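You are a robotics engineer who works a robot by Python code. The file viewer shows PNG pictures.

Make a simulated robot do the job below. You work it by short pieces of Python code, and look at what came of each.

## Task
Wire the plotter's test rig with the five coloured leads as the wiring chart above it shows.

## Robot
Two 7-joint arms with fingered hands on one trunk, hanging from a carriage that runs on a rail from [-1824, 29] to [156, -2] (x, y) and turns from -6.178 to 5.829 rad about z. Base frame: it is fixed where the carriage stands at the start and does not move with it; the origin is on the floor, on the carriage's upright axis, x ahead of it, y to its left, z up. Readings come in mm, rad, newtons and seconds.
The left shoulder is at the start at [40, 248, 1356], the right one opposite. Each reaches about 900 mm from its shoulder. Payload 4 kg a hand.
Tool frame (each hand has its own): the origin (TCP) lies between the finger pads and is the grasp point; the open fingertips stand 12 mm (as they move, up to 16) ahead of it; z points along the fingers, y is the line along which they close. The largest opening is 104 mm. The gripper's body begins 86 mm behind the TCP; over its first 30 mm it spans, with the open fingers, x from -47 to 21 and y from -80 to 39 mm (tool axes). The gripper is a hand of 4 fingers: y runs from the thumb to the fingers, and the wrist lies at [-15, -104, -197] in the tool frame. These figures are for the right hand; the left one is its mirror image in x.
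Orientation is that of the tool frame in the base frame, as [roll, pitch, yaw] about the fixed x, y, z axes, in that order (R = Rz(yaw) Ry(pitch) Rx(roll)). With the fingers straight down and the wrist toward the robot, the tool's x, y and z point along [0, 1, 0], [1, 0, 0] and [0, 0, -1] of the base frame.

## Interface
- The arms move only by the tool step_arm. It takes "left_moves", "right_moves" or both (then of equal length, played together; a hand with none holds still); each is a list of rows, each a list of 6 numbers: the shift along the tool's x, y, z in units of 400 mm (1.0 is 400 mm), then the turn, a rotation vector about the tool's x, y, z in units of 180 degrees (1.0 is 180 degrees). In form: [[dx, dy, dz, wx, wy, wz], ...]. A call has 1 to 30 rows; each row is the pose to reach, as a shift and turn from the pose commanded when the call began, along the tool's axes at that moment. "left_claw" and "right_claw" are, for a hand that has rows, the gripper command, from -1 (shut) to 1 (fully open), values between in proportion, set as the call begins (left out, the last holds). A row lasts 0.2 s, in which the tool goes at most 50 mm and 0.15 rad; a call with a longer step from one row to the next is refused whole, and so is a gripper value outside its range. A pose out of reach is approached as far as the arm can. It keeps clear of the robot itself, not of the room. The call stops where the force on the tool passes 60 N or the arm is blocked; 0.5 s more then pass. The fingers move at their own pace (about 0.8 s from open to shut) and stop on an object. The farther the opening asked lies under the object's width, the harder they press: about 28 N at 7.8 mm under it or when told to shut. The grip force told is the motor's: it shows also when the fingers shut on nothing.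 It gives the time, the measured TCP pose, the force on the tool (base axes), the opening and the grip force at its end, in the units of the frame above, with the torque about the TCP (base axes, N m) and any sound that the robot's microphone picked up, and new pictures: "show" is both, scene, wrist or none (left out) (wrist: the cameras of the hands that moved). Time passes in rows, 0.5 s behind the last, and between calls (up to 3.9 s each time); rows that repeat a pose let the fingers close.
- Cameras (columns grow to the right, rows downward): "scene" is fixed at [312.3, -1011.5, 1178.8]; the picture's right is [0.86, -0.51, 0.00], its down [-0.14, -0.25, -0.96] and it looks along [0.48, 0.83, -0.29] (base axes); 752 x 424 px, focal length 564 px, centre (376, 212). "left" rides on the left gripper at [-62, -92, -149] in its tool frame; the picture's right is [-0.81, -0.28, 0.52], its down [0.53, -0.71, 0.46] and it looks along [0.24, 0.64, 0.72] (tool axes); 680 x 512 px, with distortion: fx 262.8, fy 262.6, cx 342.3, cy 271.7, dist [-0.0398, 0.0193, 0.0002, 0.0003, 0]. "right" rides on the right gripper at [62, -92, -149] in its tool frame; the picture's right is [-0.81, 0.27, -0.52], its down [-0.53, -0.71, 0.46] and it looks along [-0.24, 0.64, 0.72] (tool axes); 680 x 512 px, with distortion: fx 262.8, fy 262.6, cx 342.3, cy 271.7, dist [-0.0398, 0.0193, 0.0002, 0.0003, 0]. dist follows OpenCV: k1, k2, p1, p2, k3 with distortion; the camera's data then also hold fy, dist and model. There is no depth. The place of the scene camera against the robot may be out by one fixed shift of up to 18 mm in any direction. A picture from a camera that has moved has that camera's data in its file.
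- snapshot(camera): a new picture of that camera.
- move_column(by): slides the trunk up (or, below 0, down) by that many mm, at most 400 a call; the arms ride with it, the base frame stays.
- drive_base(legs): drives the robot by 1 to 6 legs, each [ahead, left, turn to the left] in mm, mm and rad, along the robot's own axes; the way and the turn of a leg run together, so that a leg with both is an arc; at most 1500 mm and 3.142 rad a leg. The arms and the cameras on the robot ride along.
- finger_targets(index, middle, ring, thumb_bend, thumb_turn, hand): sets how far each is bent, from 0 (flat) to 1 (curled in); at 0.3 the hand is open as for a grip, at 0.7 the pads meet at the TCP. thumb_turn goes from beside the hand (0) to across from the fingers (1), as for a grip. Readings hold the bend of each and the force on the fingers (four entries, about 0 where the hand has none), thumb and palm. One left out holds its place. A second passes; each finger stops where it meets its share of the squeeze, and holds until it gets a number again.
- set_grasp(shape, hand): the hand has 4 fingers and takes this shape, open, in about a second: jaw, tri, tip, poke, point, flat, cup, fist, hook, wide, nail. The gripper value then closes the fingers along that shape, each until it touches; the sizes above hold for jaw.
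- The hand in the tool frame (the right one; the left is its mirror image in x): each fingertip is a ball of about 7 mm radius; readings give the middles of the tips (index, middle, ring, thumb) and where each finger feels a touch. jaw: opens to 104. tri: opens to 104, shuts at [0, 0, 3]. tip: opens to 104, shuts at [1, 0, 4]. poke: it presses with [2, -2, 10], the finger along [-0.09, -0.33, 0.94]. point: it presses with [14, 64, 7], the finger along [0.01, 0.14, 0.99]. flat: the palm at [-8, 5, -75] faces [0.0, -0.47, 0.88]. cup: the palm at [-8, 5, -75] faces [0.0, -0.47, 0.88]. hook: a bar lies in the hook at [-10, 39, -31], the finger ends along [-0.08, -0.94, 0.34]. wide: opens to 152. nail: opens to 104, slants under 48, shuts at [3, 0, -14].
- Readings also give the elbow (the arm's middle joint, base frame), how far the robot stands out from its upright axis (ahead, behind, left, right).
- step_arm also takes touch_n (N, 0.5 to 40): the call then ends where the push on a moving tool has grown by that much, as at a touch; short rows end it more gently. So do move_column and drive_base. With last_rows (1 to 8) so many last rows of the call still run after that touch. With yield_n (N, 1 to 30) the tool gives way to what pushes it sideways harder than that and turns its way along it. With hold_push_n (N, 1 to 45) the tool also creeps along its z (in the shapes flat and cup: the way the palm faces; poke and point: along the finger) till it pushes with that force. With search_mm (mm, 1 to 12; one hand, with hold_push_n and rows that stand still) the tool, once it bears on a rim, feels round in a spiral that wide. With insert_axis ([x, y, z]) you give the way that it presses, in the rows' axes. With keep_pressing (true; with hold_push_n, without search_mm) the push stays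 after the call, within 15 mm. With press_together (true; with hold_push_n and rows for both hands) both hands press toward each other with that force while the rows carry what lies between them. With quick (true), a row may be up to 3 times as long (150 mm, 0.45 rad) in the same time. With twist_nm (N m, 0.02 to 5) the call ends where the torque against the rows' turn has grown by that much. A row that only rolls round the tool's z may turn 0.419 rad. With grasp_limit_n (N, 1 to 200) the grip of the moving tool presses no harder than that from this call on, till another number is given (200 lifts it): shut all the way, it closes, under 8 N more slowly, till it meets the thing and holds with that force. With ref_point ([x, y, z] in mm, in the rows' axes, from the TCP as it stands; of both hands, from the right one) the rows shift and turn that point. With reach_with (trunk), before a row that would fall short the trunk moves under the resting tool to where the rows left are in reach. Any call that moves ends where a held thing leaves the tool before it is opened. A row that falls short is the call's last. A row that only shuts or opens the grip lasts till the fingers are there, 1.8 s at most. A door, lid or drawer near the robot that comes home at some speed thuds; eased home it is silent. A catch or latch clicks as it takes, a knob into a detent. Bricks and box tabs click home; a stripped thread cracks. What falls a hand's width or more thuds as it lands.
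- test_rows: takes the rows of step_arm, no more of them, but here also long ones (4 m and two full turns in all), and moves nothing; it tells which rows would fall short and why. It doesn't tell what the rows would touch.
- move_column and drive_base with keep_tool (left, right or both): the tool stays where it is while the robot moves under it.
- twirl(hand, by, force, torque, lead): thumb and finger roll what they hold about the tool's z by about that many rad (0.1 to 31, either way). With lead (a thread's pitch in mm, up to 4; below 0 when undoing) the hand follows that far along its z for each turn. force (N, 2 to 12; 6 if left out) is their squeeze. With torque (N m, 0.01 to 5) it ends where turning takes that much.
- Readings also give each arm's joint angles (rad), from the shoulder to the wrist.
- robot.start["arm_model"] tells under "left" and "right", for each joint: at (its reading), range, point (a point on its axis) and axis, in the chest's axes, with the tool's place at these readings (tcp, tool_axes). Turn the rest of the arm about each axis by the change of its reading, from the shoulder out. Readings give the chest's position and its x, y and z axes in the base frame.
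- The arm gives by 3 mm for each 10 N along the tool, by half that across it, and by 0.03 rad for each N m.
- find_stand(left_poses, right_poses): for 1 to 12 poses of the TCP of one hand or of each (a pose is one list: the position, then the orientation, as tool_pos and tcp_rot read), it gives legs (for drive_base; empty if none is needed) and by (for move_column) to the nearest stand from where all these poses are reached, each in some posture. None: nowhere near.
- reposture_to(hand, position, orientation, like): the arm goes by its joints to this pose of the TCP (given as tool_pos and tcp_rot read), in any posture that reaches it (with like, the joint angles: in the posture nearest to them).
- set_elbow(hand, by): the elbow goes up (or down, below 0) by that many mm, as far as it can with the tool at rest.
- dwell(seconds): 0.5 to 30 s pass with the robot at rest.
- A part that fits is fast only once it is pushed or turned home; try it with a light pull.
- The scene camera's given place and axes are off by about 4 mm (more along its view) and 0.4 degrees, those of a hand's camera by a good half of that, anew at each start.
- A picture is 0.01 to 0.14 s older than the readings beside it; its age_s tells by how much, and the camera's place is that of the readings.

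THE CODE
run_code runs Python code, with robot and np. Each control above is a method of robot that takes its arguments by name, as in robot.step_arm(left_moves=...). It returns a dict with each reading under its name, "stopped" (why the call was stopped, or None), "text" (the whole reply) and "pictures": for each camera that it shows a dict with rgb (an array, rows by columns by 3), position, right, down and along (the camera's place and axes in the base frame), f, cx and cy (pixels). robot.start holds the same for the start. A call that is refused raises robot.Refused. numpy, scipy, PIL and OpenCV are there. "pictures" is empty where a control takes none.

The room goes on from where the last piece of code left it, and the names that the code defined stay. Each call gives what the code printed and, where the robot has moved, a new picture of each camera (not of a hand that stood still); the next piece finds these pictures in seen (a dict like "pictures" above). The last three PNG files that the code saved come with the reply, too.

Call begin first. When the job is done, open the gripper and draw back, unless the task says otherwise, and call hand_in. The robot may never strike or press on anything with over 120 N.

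Request:
begin()

```text
The code runs in /workdir/runs/start0.
time_s: 0.0
left_tool_pos: [459.8, 1.0, 1107.7]
left_tcp_rot: [3.141, 0.0, 1.569]
left_force: [0.7, -0.9, 0.0]
left_wrist_torque: [0.0, 0.0, -0.01]
left_grip_width: 103.8
left_grip_force: 0.1
left_shape: jaw
left_bend: [0.3, 0.3, 0.3, 0.3, 0.97]
left_finger forces: [0.1, 0.1, 0.1, 0.0, 0.0, 0.0]
left_fingertips: [[-6.0, 58.1, 3.1], [10.6, 59.1, 3.6], [28.0, 59.6, 0.3], [0.2, -58.9, 2.2]]
left_joint angles: [0.4, -0.037, -0.695, 2.084, -0.197, -1.911, 0.609]
left_elbow: [189.5, 216.4, 1069.2]
right_tool_pos: [394.1, -478.9, 1147.9]
right_tcp_rot: [3.142, -0.001, 1.57]
right_force: [0.2, -0.3, -0.1]
right_wrist_torque: [-0.03, -0.01, 0.01]
right_grip_width: 103.4
right_grip_force: 0.1
right_shape: jaw
right_bend: [0.3, 0.3, 0.3, 0.3, 0.97]
right_finger forces: [0.1, 0.0, 0.0, 0.0, 0.0, 0.0]
right_fingertips: [[6.1, 58.4, 3.1], [-11.2, 59.0, 4.0], [-27.7, 59.6, 0.4], [0.1, -59.2, 1.8]]
right_joint angles: [-0.021, 2.555, -0.696, 2.238, 0.908, 0.08, 1.36]
right_elbow: [68.0, -444.3, 1614.9]
trunk travel left (down, up): [-478.0, 285.0]
robot x, y, heading: [-1.1, -0.8, -0.007]
stands out: [536.0, 94.0, 315.0, 543.0]
chest position: [0.1, -1.0, 1356.8]
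chest axes: [[1.0, 0.0, 0.0], [0.0, 1.0, 0.0], [0.0, 0.0, 1.0]]
at 0 s; pictures: scene, right, left
```

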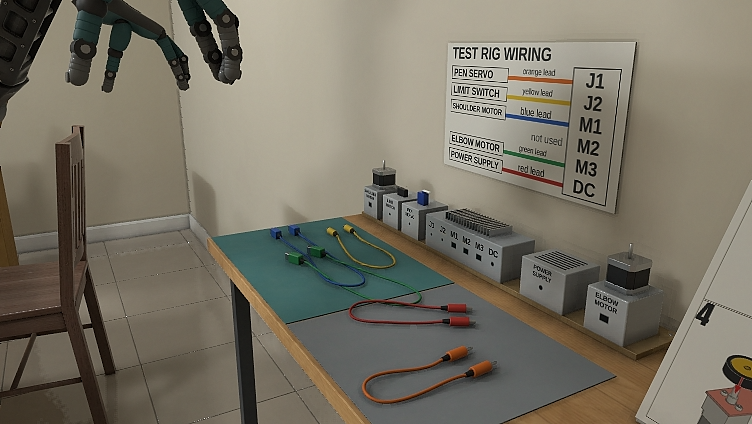

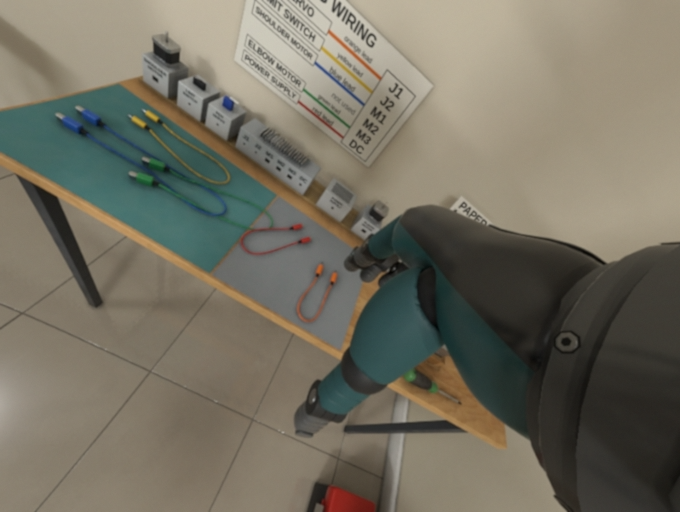

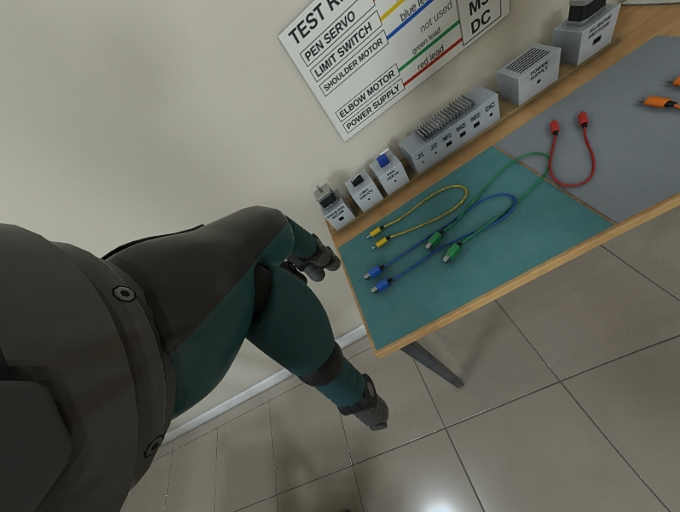

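```python
import numpy as np, json, time
from PIL import Image
s=robot.start
for k,v in s.items():
    if k!='pictures': print(k, v if k!='text' else '')
for c,p in s['pictures'].items():
    print(c,{k:(v if k!='rgb' else v.shape) for k,v in p.items()})
im=Image.fromarray(s['pictures']['scene']['rgb'])
im.crop((340,140,700,380)).resize((1440,960),Image.LANCZOS).save('a.png')
im.crop((240,200,520,420)).resize((1400,1100),Image.LANCZOS).save('b.png')
im.crop((430,30,650,225)).resize((1100,975),Image.LANCZOS).save('c.png')
```

```text
stopped None
text 
time_s 0.0
left_tool_pos [459.8, 1.0, 1107.7]
left_tcp_rot [3.141, 0.0, 1.569]
left_force [0.7, -0.9, 0.0]
left_wrist_torque [0.0, 0.0, -0.01]
left_grip_width 103.8
left_grip_force 0.1
left_shape jaw
left_bend [0.3, 0.3, 0.3, 0.3, 0.97]
left_finger forces [0.1, 0.1, 0.1, 0.0, 0.0, 0.0]
left_fingertips [[-6.0, 58.1, 3.1], [10.6, 59.1, 3.6], [28.0, 59.6, 0.3], [0.2, -58.9, 2.2]]
left_joint angles [0.4, -0.037, -0.695, 2.084, -0.197, -1.911, 0.609]
left_elbow [189.5, 216.4, 1069.2]
right_tool_pos [394.1, -478.9, 1147.9]
right_tcp_rot [3.142, -0.001, 1.57]
right_force [0.2, -0.3, -0.1]
right_wrist_torque [-0.03, -0.01, 0.01]
right_grip_width 103.4
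right_grip_force 0.1
right_shape jaw
right_bend [0.3, 0.3, 0.3, 0.3, 0.97]
right_finger forces [0.1, 0.0, 0.0, 0.0, 0.0, 0.0]
right_fingertips [[6.1, 58.4, 3.1], [-11.2, 59.0, 4.0], [-27.7, 59.6, 0.4], [0.1, -59.2, 1.8]]
right_joint angles [-0.021, 2.555, -0.696, 2.238, 0.908, 0.08, 1.36]
right_elbow [68.0, -444.3, 1614.9]
trunk travel left (down, up) [-478.0, 285.0]
robot x, y, heading [-1.1, -0.8, -0.007]
stands out [536.0, 94.0, 315.0, 543.0]
chest position [0.1, -1.0, 1356.8]
chest axes [[1.0, 0.0, 0.0], [0.0, 1.0, 0.0], [0.0, 0.0, 1.0]]
arm_model {'left': {'at': [0.39916, -0.03735, -0.69482, 2.0848, -0.19635, -1.91061, 0.60825], 'range': [[-1.15192, 2.96706], [-0.40143, 2.56563], [-2.56563, 2.56563], [0.03491, 2.51327], [-2.86234, 2.86234], [-2.00713, 2.00713], [-3.00197, 3.00197]], 'point': [[40.0, 176.5, 0.0], [40.0, 248.3, 0.0], [77.8, 244.6, -89.6], [187.5, 216.5, -288.9], [255.4, 145.2, -226.4], [355.1, 16.4, -51.5], [388.2, 16.4, -95.4]], 'axis': [[0.0, -1.0, 0.0], [0.9214, 0.0, 0.3886], [-0.3883, 0.0374, 0.9208], [-0.6011, -0.7676, -0.2223], [-0.4173, 0.5388, -0.7318], [-0.4566, -0.8206, -0.3438], [-0.6017, 0.0002, 0.7987]], 'slides': [False, False, False, False, False, False, False], 'tcp': [459.6, 1.4, -248.7], 'tool_axes': [[0.0002, 1.0, -0.0001], [1.0, -0.0002, -0.0001], [-0.0001, -0.0001, -1.0]]}, 'right': {'at': [-0.02059, 2.55569, -0.69586, 2.23751, 0.90757, 0.07959, 1.36048], 'range': [[-1.15192, 2.96706], [-0.40143, 2.56563], [-2.56563, 2.56563], [0.03491, 2.51327], [-2.86234, 2.86234], [-2.00713, 2.00713], [-3.00197, 3.00197]], 'point': [[40.0, -176.5, 0.0], [40.0, -248.3, 0.0], [41.7, -302.1, 81.1], [68.9, -444.1, 258.9], [149.8, -476.4, 181.3], [290.0, -495.0, -11.3], [323.1, -495.0, -55.3]], 'axis': [[0.0, -1.0, 0.0], [-0.9998, 0.0, 0.0206], [0.0172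, -0.5529, 0.833], [0.6497, 0.6395, 0.4111], [0.5866, -0.0778, -0.8061], [0.781, -0.209, 0.5885], [0.6018, 0.0, -0.7987]], 'slides': [False, False, False, False, False, False, False], 'tcp': [394.5, -480.0, -208.6], 'tool_axes': [[0.0002, 1.0, 0.0001], [1.0, -0.0002, 0.0], [0.0, 0.0001, -1.0]]}}
scene {'position': array([  312.3, -1011.5,  1178.8]), 'right': array([ 0.8631, -0.505 ,  0.    ]), 'down': array([-0.1445, -0.2469, -0.9582]), 'along': array([ 0.4839,  0.8271, -0.2861]), 'f': 564.1, 'cx': 376.0, 'cy': 212.0, 'age_s': 0.077, 'rgb': (424, 752, 3)}
right {'position': array([ 302.1, -418.7, 1296.8]), 'right': array([ 0.2734, -0.8117,  0.5163]), 'down': array([-0.7153, -0.5304, -0.4551]), 'along': array([ 0.6432, -0.2448, -0.7255]), 'f': 262.8, 'cx': 342.3, 'cy': 271.7, 'fy': 262.6, 'dist': array([-0.0398,  0.0193,  0.0002,  0.0003,  0.    ]), 'model': 'radial', 'age_s': 0.078, 'rgb': (512, 680, 3)}
left {'position': array([ 366.2,  -60.9, 1254.9]), 'right': array([-0.2755, -0.8106, -0.5168]), 'down': array([-0.7142,  0.5324, -0.4543]), 'along': array([ 0.6434,  0.2441, -0.7256]), 'f': 262.8, 'cx': 342.3, 'cy': 271.7, 'fy': 262.6, 'dist': array([-0.0398,  0.0193,  0.0002,  0.0003,  0.    ]), 'model': 'radial', 'age_s': 0.07, 'rgb': (512, 680, 3)}
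at 0 s; pictures: a.png, b.png, c.png
```

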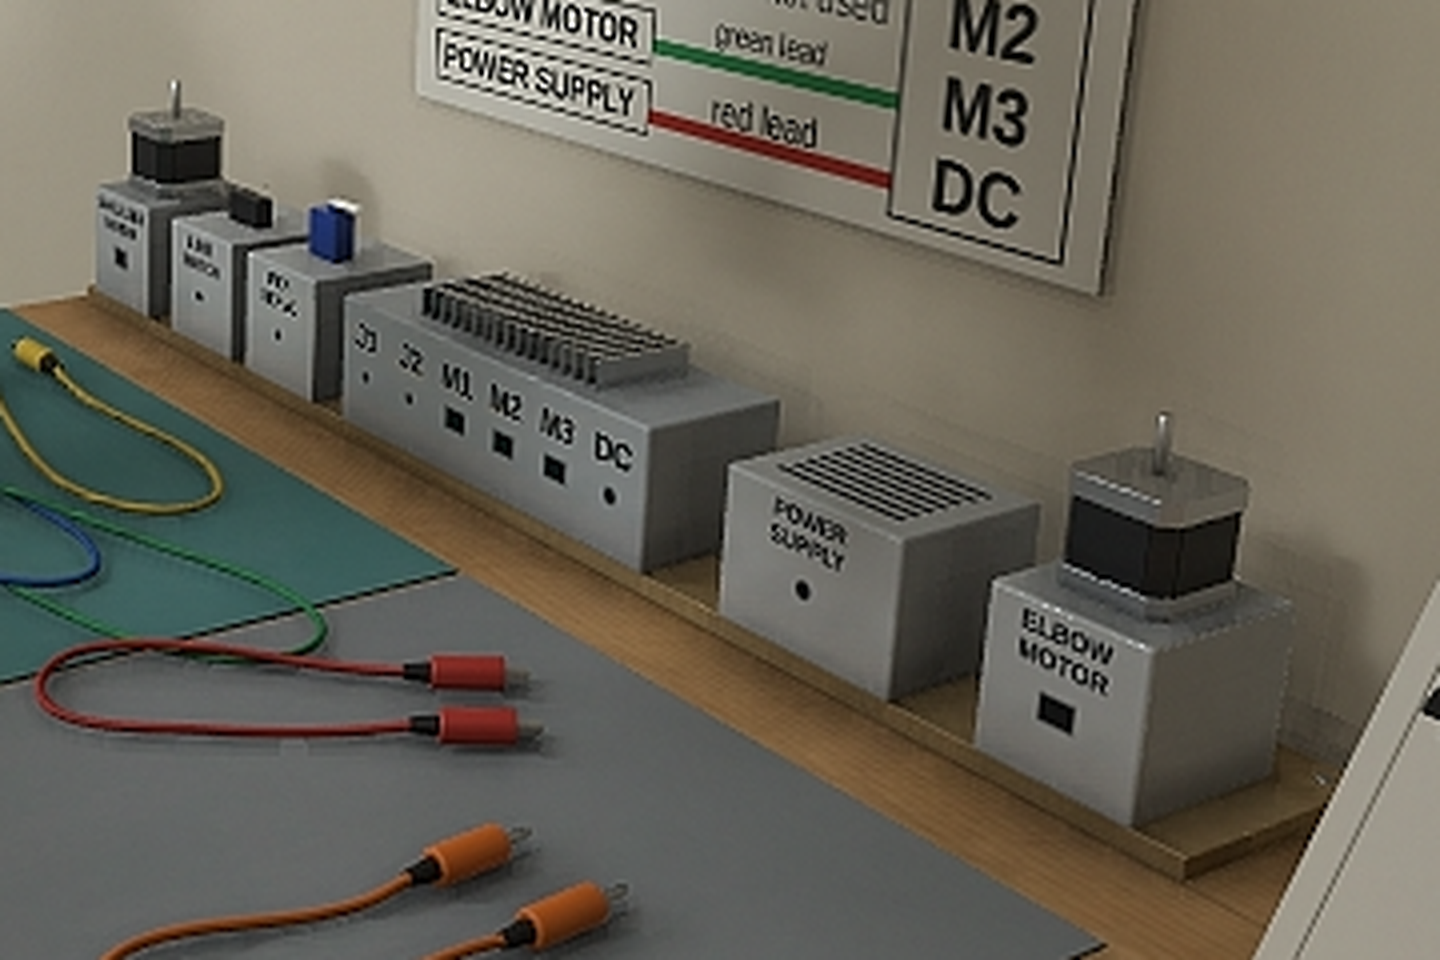

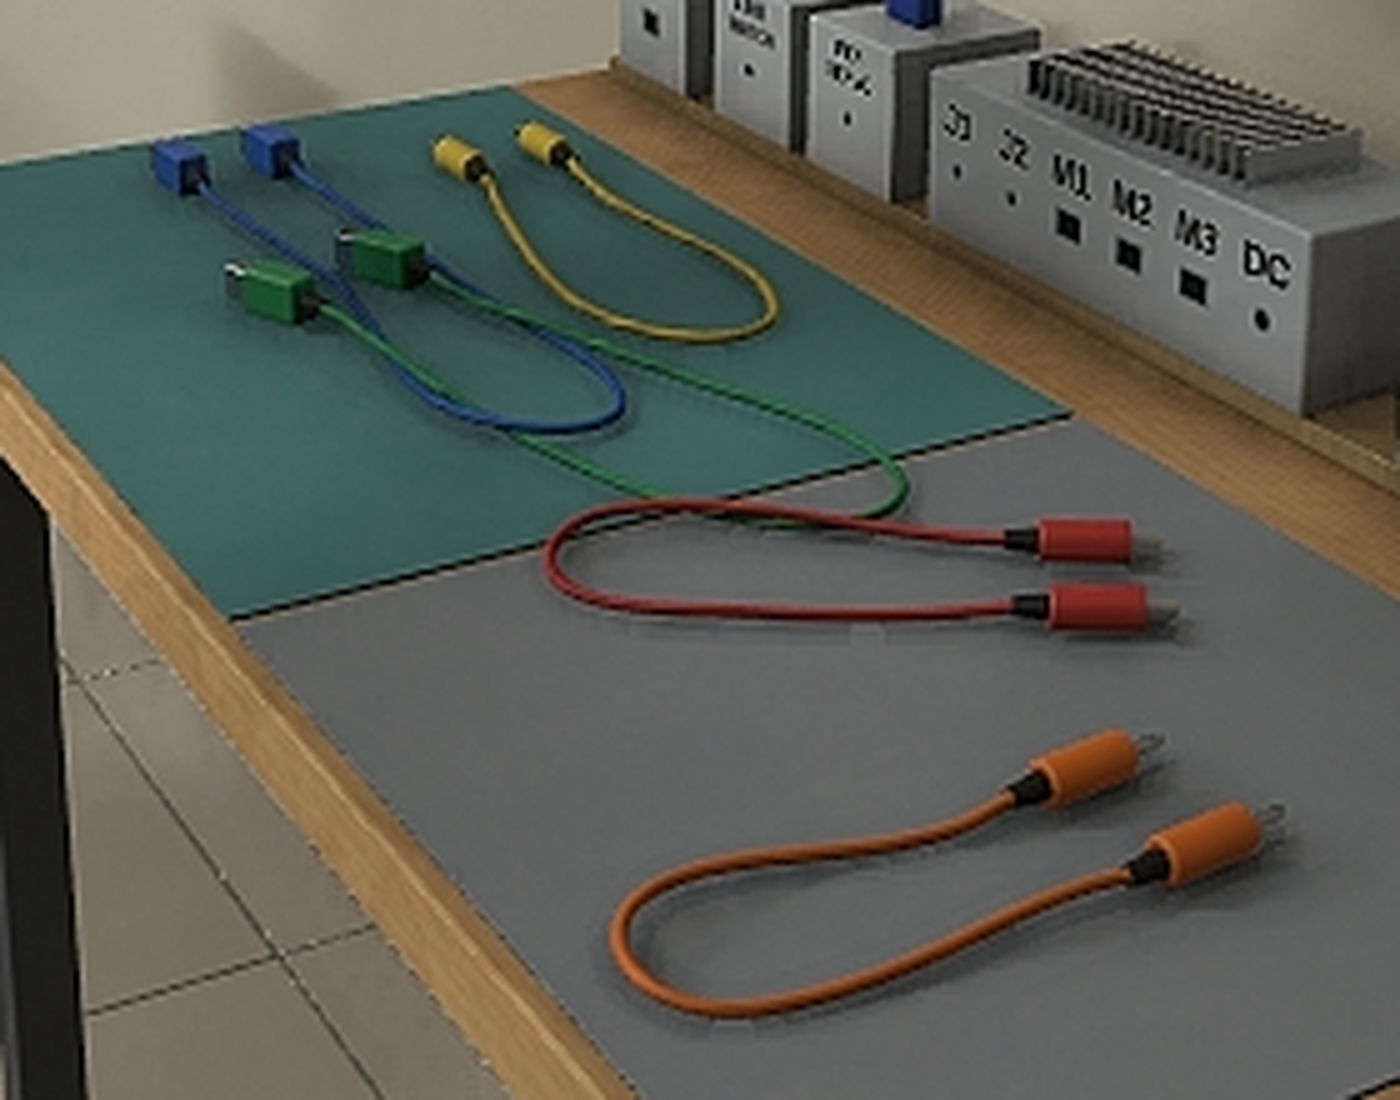

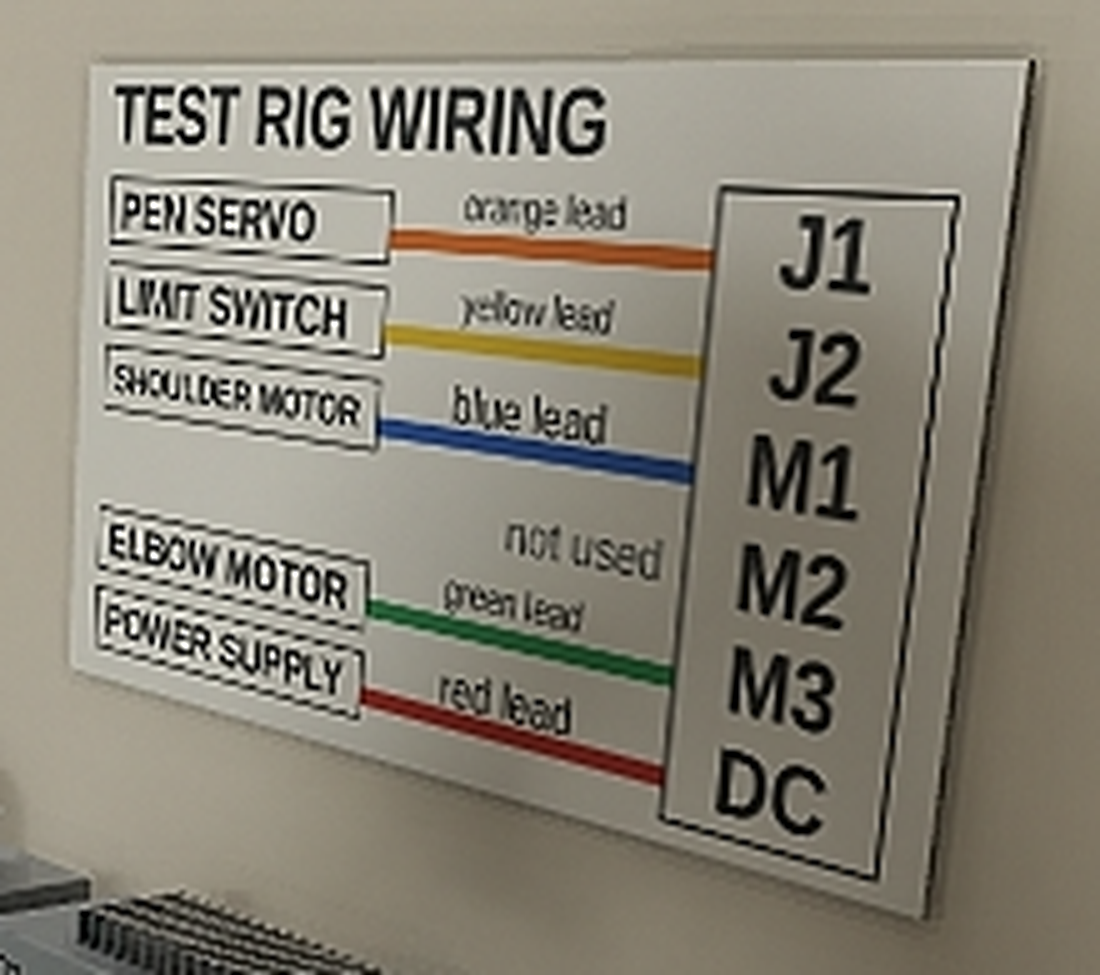

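```python
import cv2, pickle, os
from scipy.spatial.transform import Rotation as Rot
from PIL import ImageDraw
np.set_printoptions(precision=2,suppress=True,linewidth=160)
lib='''
import numpy as np, cv2
from PIL import Image, ImageDraw
from scipy.spatial.transform import Rotation as Rot
def camK(p):
    K=np.array([[p['f'],0,p['cx']],[0,p.get('fy',p['f']),p['cy']],[0,0,1.]])
    d=np.array(p.get('dist',np.zeros(5)),float)
    return K,d
def camR(p):
    R=np.array([p['right'],p['down'],p['along']],float).T
    U,_,Vt=np.linalg.svd(R); return U@Vt
def ray(p,uv):
    K,d=camK(p)
    n=cv2.undistortPointsIter(np.array([[uv]],float),K,d,None,None,(3,50,1e-9))[0,0]
    v=camR(p)@np.array([n[0],n[1],1.]); return np.array(p['position'],float),v/np.linalg.norm(v)
def proj(p,X):
    K,d=camK(p); X=np.atleast_2d(np.array(X,float))
    Xc=(X-np.array(p['position']))@camR(p)
    uv,_=cv2.projectPoints(Xc,np.zeros(3),np.zeros(3),K,d)
    uv=uv[:,0]
    return uv[0] if len(uv)==1 else uv
def onplane(p,uv,n,dd):
    o,v=ray(p,uv); n=np.array(n,float); t=(dd-o@n)/(v@n); return o+t*v
def onz(p,uv,z): return onplane(p,uv,[0,0,1],z)
def tri(obs):
    A=np.zeros((3,3)); b=np.zeros(3)
    for p,uv in obs:
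        o,v=ray(p,uv); M=np.eye(3)-np.outer(v,v); A+=M; b+=M@o
    X=np.linalg.solve(A,b)
    return X,[np.round(proj(p,X)-np.array(uv),1).tolist() for p,uv in obs]
def crop(p,box,sc,name,pts=None,grid=True,gain=1.0):
    rgb=p['rgb'] if isinstance(p,dict) else p
    if gain!=1.0: rgb=np.clip(255*(rgb/255.)**(1/gain),0,255).astype(np.uint8)
    box=[int(round(b)) for b in box]
    im=Image.fromarray(rgb).crop(box); w,h=im.size
    im=im.resize((int(w*sc),int(h*sc)),Image.BICUBIC); d=ImageDraw.Draw(im)
    if grid:
        st=10 if sc>=5 else (20 if sc>=3 else 50)
        for u in range(-(-box[0]//st)*st,box[2],st):
            x=(u-box[0]+0.5)*sc; d.line([(x,0),(x,7)],fill=(255,255,0)); d.text((x+2,6),str(u),fill=(255,255,0))
        for v in range(-(-box[1]//st)*st,box[3],st):
            y=(v-box[1]+0.5)*sc; d.line([(0,y),(7,y)],fill=(255,255,0)); d.text((8,y-5),str(v),fill=(255,255,0))
    if pts is not None:
        for q in np.atleast_2d(pts):
            x=(q[0]-box[0]+0.5)*sc; y=(q[1]-box[1]+0.5)*sc
            d.line([(x-4,y),(x+4,y)],fill=(255,0,255)); d.line([(x,y-4),(x,y+4)],fill=(255,0,255))
    if name: im.save(name)
    return im
'''
open('lib.py','w').write(lib); exec(lib)
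P0=s['pictures']
crop(P0['left'],(300,0,680,310),4,'a.png')
crop(P0['right'],(30,20,410,340),4,'b.png')
```

```text
at 0 s; pictures: a.png, b.png
```

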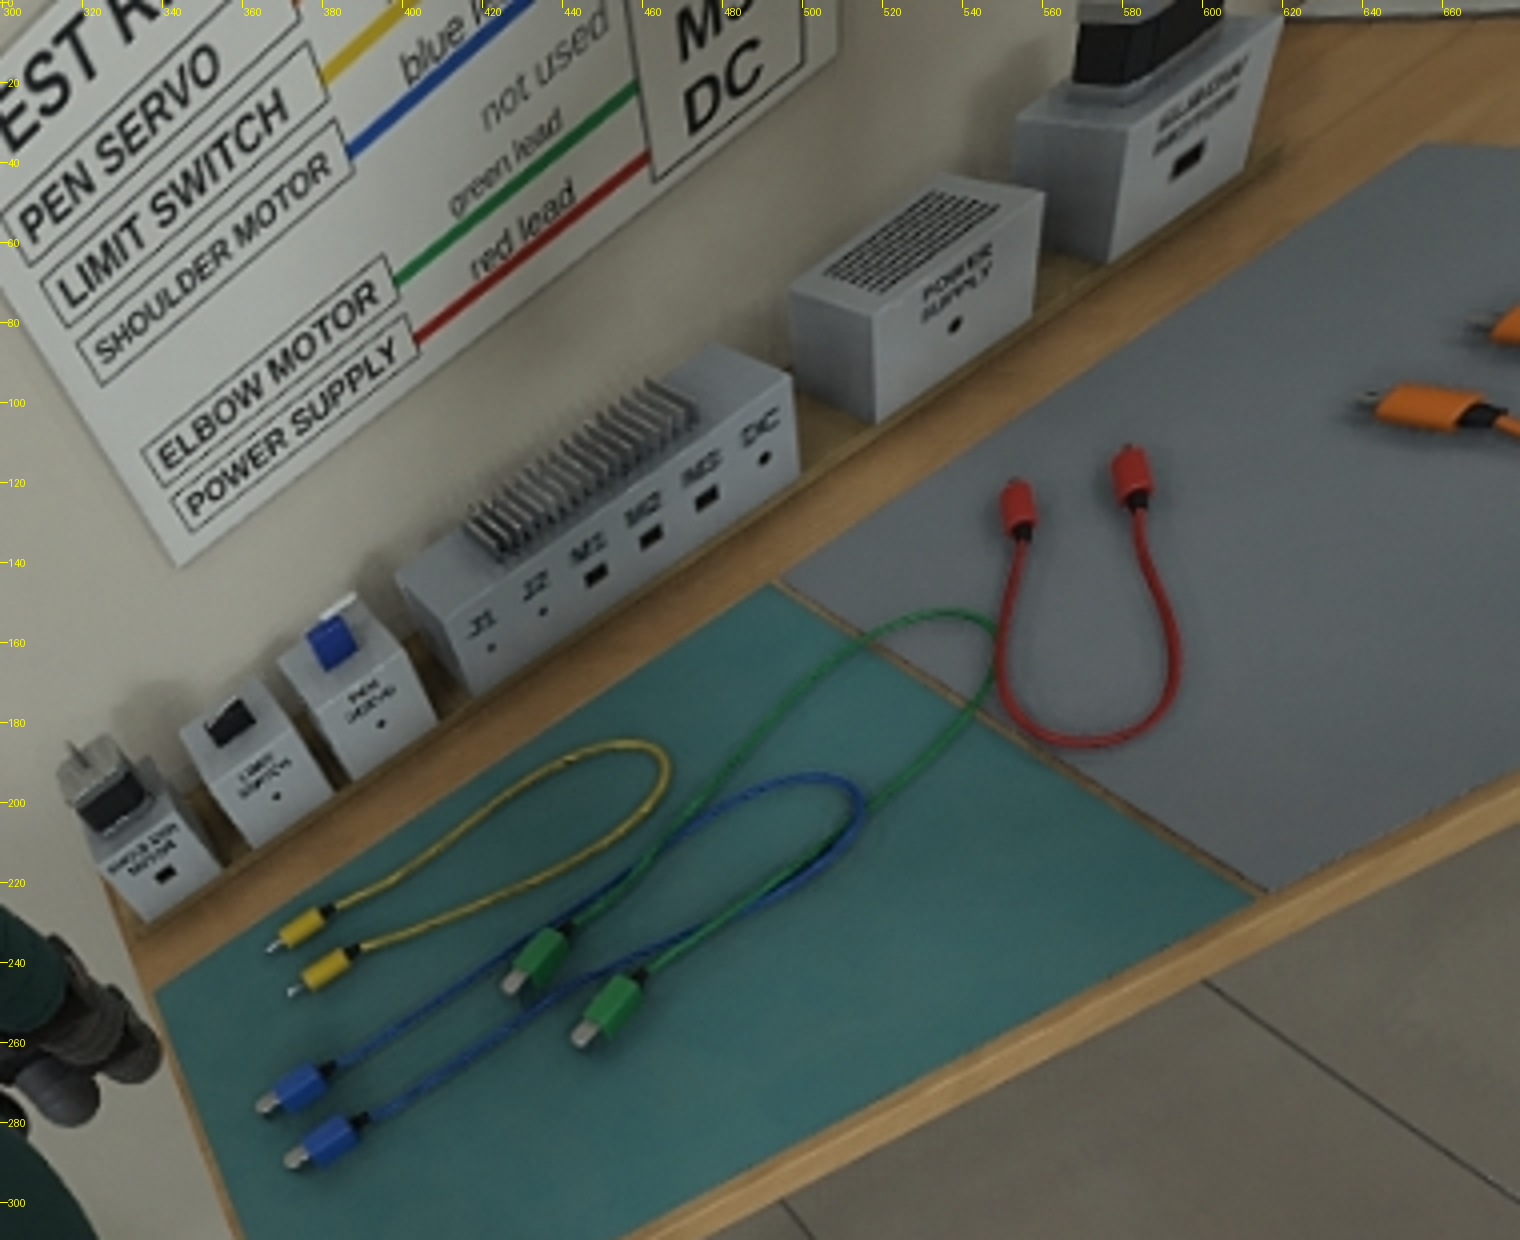

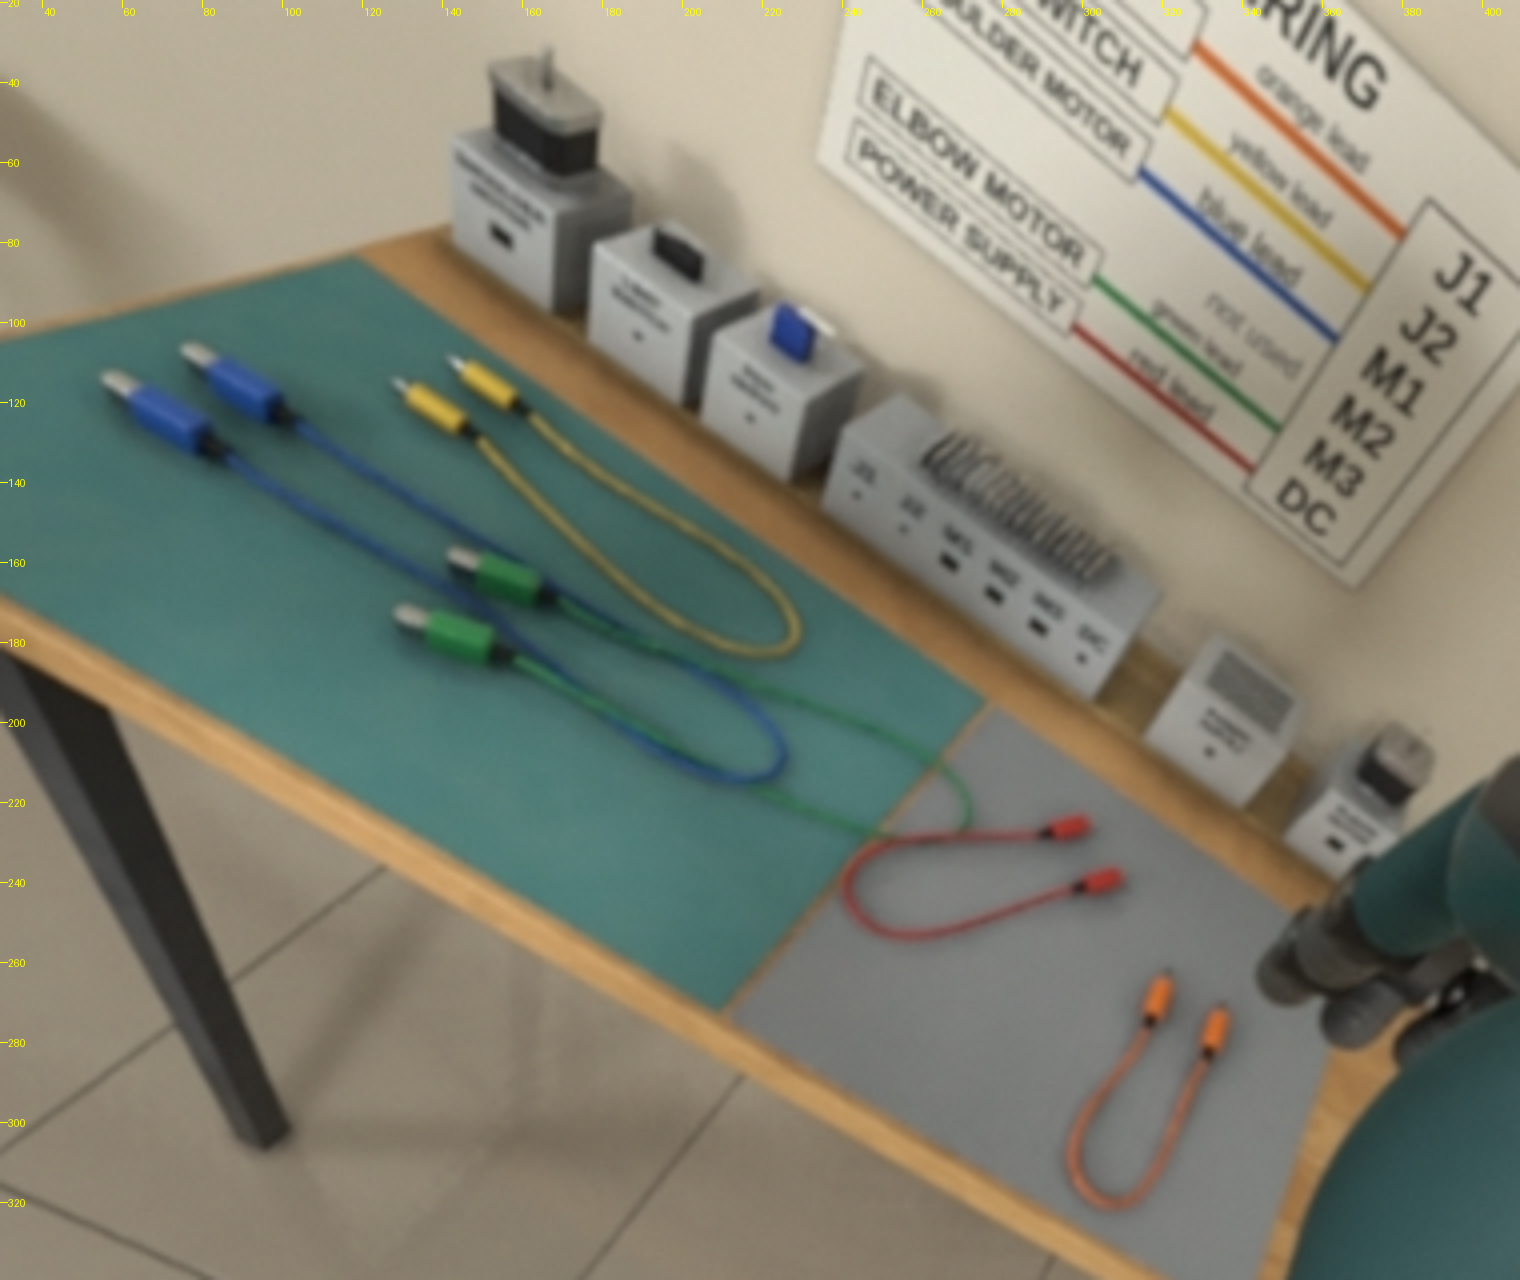

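```python
def L(x,y): return (300+x/4-0.5,y/4-0.5)
def Rr(x,y): return (30+x/4-0.5,20+y/4-0.5)
def Sa(x,y): return (340+x/4-0.5,140+y/4-0.5)
def Sb(x,y): return (240+x/5-0.5,200+y/5-0.5)
F={'SH':(L(165,875),Rr(501,236),Sa(121,258)),
'LS':(L(277,796),Rr(638,336),Sa(199,296)),
'PS':(L(381,724),Rr(750,418),Sa(278,335)),
'J1':(L(491,648),Rr(857,496),Sa(366,378)),
'J2':(L(544,611),Rr(903,529),Sa(409,398)),
'M1':(L(596,575),Rr(950,563),Sa(455,420)),
'M2':(L(651,537),Rr(994,595),Sa(503,444)),
'M3':(L(707,497),Rr(1038,627),Sa(554,469)),
'DC':(L(764,458),Rr(1082,658),Sa(610,496)),
'PW':(L(955,325),Rr(1210,752),Sa(803,590)),
'EL':(L(1187,160),Rr(1335,844),Sa(1056,713)),
'matc':(L(772,582),Rr(986,702),Sb(1068,414)),
'matf':(L(1258,898),Rr(720,1014),Sb(230,619)),
'matl':(L(154,992),Rr(356,256),Sb(512,85)),
'y1':(L(302,926),Rr(488,386),Sb(540,141)),
'y2':(L(325,969),Rr(435,407),Sb(457,157)),
'b1':(L(298,1087),Rr(245,388),Sb(270,150)),
'b2':(L(330,1138),Rr(170,417),Sb(178,166)),
'g1':(L(541,954),Rr(509,578),Sb(385,258)),
'g2':(L(614,1003),Rr(461,637),Sb(277,291)),
'r1':(L(1018,505),Rr(1070,826),Sb(1085,541)),
'r2':(L(1132,472),Rr(1105,880),Sb(1097,607)),
'o1':(L(1425,406),Rr(1159,996),Sb(1087,767)),
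}
for k,(a,b,c) in F.items():
    X,e=tri([(P0['left'],a),(P0['right'],b)]); X3,e3=tri([(P0['left'],a),(P0['right'],b),(P0['scene'],c)])
    print(k,X,e,X3,e3)
```

```text
SH [894.89  32.66 835.79] [[-0.4, -0.5], [-0.3, 0.6]] [902.47  34.27 833.97] [[-1.3, -1.5], [1.4, 0.2], [-2.2, 2.1]]
LS [894.5  -52.37 835.27] [[-0.3, -0.5], [-0.3, 0.6]] [900.46 -51.91 834.65] [[-1.2, -1.5], [1.1, -0.1], [-2.2, 2.3]]
PS [ 894.43 -126.86  834.02] [[-0.3, -0.6], [-0.3, 0.5]] [ 900.   -126.94  833.86] [[-1.2, -1.7], [1.0, -0.2], [-2.3, 2.5]]
J1 [ 894.57 -202.01  832.66] [[-0.3, -0.6], [-0.3, 0.5]] [ 899.09 -202.53  833.49] [[-1.2, -1.9], [0.8, -0.3], [-2.5, 2.9]]
J2 [ 892.12 -236.22  834.32] [[-0.4, -0.6], [-0.4, 0.6]] [ 897.87 -236.99  834.28] [[-1.3, -1.9], [1.0, -0.2], [-2.7, 2.9]]
M1 [ 894.4  -270.5   832.07] [[-0.4, -0.7], [-0.4, 0.6]] [ 897.89 -271.17  833.94] [[-1.1, -2.1], [0.7, -0.4], [-2.6, 3.3]]
M2 [ 892.7  -304.35  832.89] [[-0.4, -0.7], [-0.4, 0.6]] [ 897.09 -305.26  833.99] [[-1.2, -2.1], [0.8, -0.3], [-2.7, 3.3]]
M3 [ 892.22 -338.59  833.11] [[-0.3, -0.6], [-0.3, 0.5]] [ 896.43 -339.58  834.26] [[-1.1, -2.0], [0.8, -0.4], [-2.7, 3.3]]
DC [ 893.29 -372.99  831.96] [[-0.4, -0.8], [-0.4, 0.6]] [ 896.7  -373.87  833.82] [[-1.1, -2.3], [0.6, -0.3], [-2.8, 3.5]]
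PW [ 892.87 -479.41  830.47] [[-0.4, -0.9], [-0.4, 0.6]] [ 894.93 -479.87  833.65] [[-0.8, -2.7], [0.5, -0.5], [-3.1, 4.3]]
EL [ 891.9  -590.65  829.59] [[-0.3, -0.9], [-0.4, 0.5]] [ 893.38 -590.7   833.46] [[-0.5, -3.3], [0.5, -0.6], [-3.5, 5.1]]
matc [ 840.5  -338.23  799.29] [[-0.2, -0.3], [-0.2, 0.2]] [ 845.55 -339.41  799.6 ] [[-1.2, -1.7], [1.1, -0.6], [-3.2, 3.3]]
matf [ 553.86 -334.7   797.22] [[-0.1, -0.2], [-0.1, 0.1]] [ 555.87 -334.4   801.13] [[-1.0, -2.4], [0.7, -1.6], [-4.0, 3.2]]
matl [845.4  78.6 803.1] [[-0.2, -0.4], [-0.3, 0.4]] [855.14  81.56 799.39] [[-1.4, -1.5], [2.2, 0.1], [-2.8, 2.2]]
y1 [810.29 -23.71 811.75] [[-0.1, -0.2], [-0.1, 0.2]] [816.68 -22.76 809.84] [[-1.1, -1.1], [1.6, -0.3], [-2.4, 2.0]]
y2 [772.63 -22.76 811.57] [[-0.2, -0.4], [-0.3, 0.4]] [778.97 -21.71 809.27] [[-1.2, -1.4], [1.6, 0.0], [-2.5, 1.8]]
b1 [710.36  20.71 812.83] [[-0.1, -0.3], [-0.2, 0.2]] [715.51  21.87 810.96] [[-1.1, -1.3], [1.7, -0.1], [-2.4, 1.6]]
b2 [669.15  17.09 815.5 ] [[-0.1, -0.1], [-0.1, 0.1]] [674.59  18.59 812.58] [[-1.1, -1.1], [2.2, -0.0], [-2.5, 1.3]]
g1 [ 699.59 -118.97  812.16] [[-0.2, -0.3], [-0.2, 0.3]] [ 703.25 -119.01  811.8 ] [[-1.0, -1.4], [1.1, -0.4], [-2.4, 1.8]]
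g2 [ 651.89 -130.86  812.52] [[-0.1, -0.1], [-0.1, 0.1]] [ 655.47 -130.97  812.29] [[-1.0, -1.3], [1.3, -0.7], [-2.7, 1.8]]
r1 [ 782.28 -426.65  805.11] [[-0.3, -0.6], [-0.3, 0.4]] [ 784.63 -427.13  807.18] [[-0.9, -2.1], [0.5, -0.5], [-2.9, 3.3]]
r2 [ 761.57 -462.9   803.15] [[-0.3, -0.6], [-0.3, 0.4]] [ 761.81 -462.16  807.51] [[-0.5, -2.5], [0.2, -0.7], [-2.7, 3.6]]
o1 [ 704.52 -526.06  803.48] [[-0.5, -1.0], [-0.4, 0.6]] [ 706.71 -526.1   806.5 ] [[-1.2, -3.1], [0.4, -0.6], [-4.0, 4.3]]
at 0 s; pictures: none, as the robot has not moved
```

```python
for uv in [(110,373),(103,423),(187,228)]: print(uv,onz(P0['scene'],uv,0))
for uv in [(78,126),(62,141)]: print(uv,onz(P0['scene'],uv,900),onz(P0['scene'],uv,1000))
print('rig ends', onz(P0['scene'],(635,359),799),onz(P0['scene'],(671,343),799), 'easel',onz(P0['scene'],(636,419),799))
def show(r,h='right'):
    for k in ['stopped','time_s']+[h+'_'+x for x in ['tool_pos','tcp_rot','force','grip_width','grip_force','bend','finger forces','fingertips']]:
        print(' ',k,r.get(k))
ims=[]
for sh in ['tri','tip','nail']:
    r=robot.set_grasp(shape=sh,hand='right'); print(sh); show(r)
    r=robot.step_arm(right_moves=[[0]*6]*4,right_claw=-0.68,show='both'); show(r)
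    ims.append((r['pictures']['scene'],r['pictures']['right']))
print(r['text'])
W=Image.new('RGB',(1500,1150))
for i,(a,b) in enumerate(ims):
    W.paste(crop(a,(0,0,166,130),3,None),(500*i,0)); W.paste(crop(b,(260,180,460,480),2.5,None),(500*i,400))
W.save('a.png')
```

```text
(110, 373) [ 387.4  1084.03    0.  ]
(103, 423) [334.49 779.31   0.  ]
(187, 228) [1029.56 2711.12    0.  ]
(78, 126) [ 411.78 1241.95  900.  ] [ 376.1   433.68 1000.  ]
(62, 141) [348.74 908.02 900.  ] [ 335.67  219.53 1000.  ]
rig ends [ 909.53 -635.21  799.  ] [ 985.64 -633.94  799.  ] easel [ 805.84 -711.52  799.  ]
tri
  stopped None
  time_s 0.9
  right_tool_pos [394.1, -478.9, 1147.9]
  right_tcp_rot [3.142, -0.001, 1.57]
  right_force [0.4, -0.2, 0.3]
  right_grip_width 102.0
  right_grip_force 0.1
  right_bend [0.31, 0.3, 0.92, 0.3, 0.97]
  right_finger forces [0.1, 0.1, 0.0, 0.0, 0.1, 0.0]
  right_fingertips [[7.9, 57.3, 3.2], [-8.5, 59.0, 4.4], [-24.4, -6.3, -49.7], [0.1, -59.2, 1.8]]
  stopped None
  time_s 3.0
  right_tool_pos [394.1, -478.9, 1147.9]
  right_tcp_rot [3.142, -0.001, 1.57]
  right_force [0.0, 1.4, -0.2]
  right_grip_width 17.2
  right_grip_force 0.1
  right_bend [0.63, 0.64, 0.95, 0.63, 1.0]
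  right_finger forces [0.1, 0.0, 0.1, 0.0, 0.1, 0.1]
  right_fingertips [[9.8, 15.4, 3.2], [-8.1, 15.2, 3.9], [-24.8, -6.4, -54.6], [0.3, -16.0, 2.6]]
tip
  stopped None
  time_s 4.0
  right_tool_pos [394.1, -478.9, 1147.9]
  right_tcp_rot [3.142, -0.001, 1.57]
  right_force [0.1, -0.6, -0.6]
  right_grip_width 95.8
  right_grip_force 0.0
  right_bend [0.32, 0.91, 0.95, 0.33, 0.97]
  right_finger forces [0.0, 0.1, 0.0, 0.0, 0.1, 0.1]
  right_fingertips [[1.3, 55.3, 3.0], [-8.8, -4.6, -44.3], [-24.8, -6.4, -54.6], [0.5, -58.7, 1.9]]
  stopped None
  time_s 6.2
  right_tool_pos [394.1, -478.9, 1147.9]
  right_tcp_rot [3.142, -0.001, 1.57]
  right_force [-0.2, -1.0, -0.2]
  right_grip_width 15.4
  right_grip_force 0.1
  right_bend [0.64, 0.93, 0.95, 0.64, 1.0]
  right_finger forces [0.0, 0.1, 0.0, 0.0, 0.0, 0.0]
  right_fingertips [[0.4, 15.0, 4.1], [-8.9, -4.6, -47.3], [-24.8, -6.4, -54.6], [0.3, -15.8, 3.0]]
nail
  stopped None
  time_s 7.0
  right_tool_pos [394.1, -478.9, 1147.9]
  right_tcp_rot [3.142, -0.001, 1.57]
  right_force [-0.1, -0.4, 0.1]
  right_grip_width 98.1
  right_grip_force 0.1
  right_bend [0.31, 0.93, 0.95, 0.33, 0.97]
  right_finger forces [0.1, 0.1, 0.1, 0.0, 0.0, 0.0]
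  right_fingertips [[-0.2, 56.8, 2.7], [-8.9, -4.6, -47.3], [-24.8, -6.4, -54.6], [-0.3, -59.2, 2.6]]
  stopped None
  time_s 9.7
  right_tool_pos [394.1, -478.9, 1147.9]
  right_tcp_rot [3.142, -0.001, 1.57]
  right_force [0.5, 0.2, -0.3]
  right_grip_width 16.2
  right_grip_force 0.0
  right_bend [0.73, 0.93, 0.95, 0.5, 1.0]
  right_finger forces [0.0, 0.0, 0.0, 0.1, 0.0, 0.0]
  right_fingertips [[4.0, 14.5, -13.6], [-8.9, -4.6, -47.3], [-24.8, -6.4, -54.6], [1.9, -16.1, -14.7]]
time_s: 9.7
left_tool_pos: [459.8, 1.1, 1107.6]
left_tcp_rot: [3.141, 0.0, 1.569]
left_force: [0.5, -0.1, -0.6]
left_mean force: [-0.14, 0.17, -0.01]
left_wrist_torque: [0.02, 0.01, 0.01]
left_grip_width: 103.8
left_grip_force: 0.1
left_shape: jaw
left_bend: [0.3, 0.3, 0.3, 0.3, 0.97]
left_finger forces: [0.1, 0.0, 0.0, 0.1, 0.0, 0.1]
left_fingertips: [[-6.0, 58.1, 3.1], [10.6, 59.1, 3.6], [28.0, 59.6, 0.3], [0.2, -58.9, 2.2]]
left_joint angles: [0.4, -0.037, -0.695, 2.084, -0.197, -1.911, 0.609]
left_elbow: [189.5, 216.4, 1069.2]
right_tool_pos: [394.1, -478.9, 1147.9]
right_tcp_rot: [3.142, -0.001, 1.57]
right_force: [0.5, 0.2, -0.3]
right_mean force: [-0.19, -0.07, 0.03]
right_wrist_torque: [-0.03, 0.0, 0.03]
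right_grip_width: 16.2
right_grip_force: 0.0
right_shape: nail
right_bend: [0.73, 0.93, 0.95, 0.5, 1.0]
right_finger forces: [0.0, 0.0, 0.0, 0.1, 0.0, 0.0]
right_fingertips: [[4.0, 14.5, -13.6], [-8.9, -4.6, -47.3], [-24.8, -6.4, -54.6], [1.9, -16.1, -14.7]]
right_joint angles: [-0.021, 2.555, -0.696, 2.238, 0.908, 0.08, 1.36]
right_elbow: [68.0, -444.3, 1614.9]
right joints allow a turn about the tool's z of: [2.967, -6.283]
trunk travel left (down, up): [-478.0, 285.0]
robot x, y, heading: [-1.1, -0.8, -0.007]
stands out: [536.0, 94.0, 315.0, 543.0]
chest position: [0.1, -1.0, 1356.8]
chest axes: [[1.0, 0.0, 0.0], [0.0, 1.0, 0.0], [0.0, 0.0, 1.0]]
at 10 s; pictures: scene, right, a.png
```

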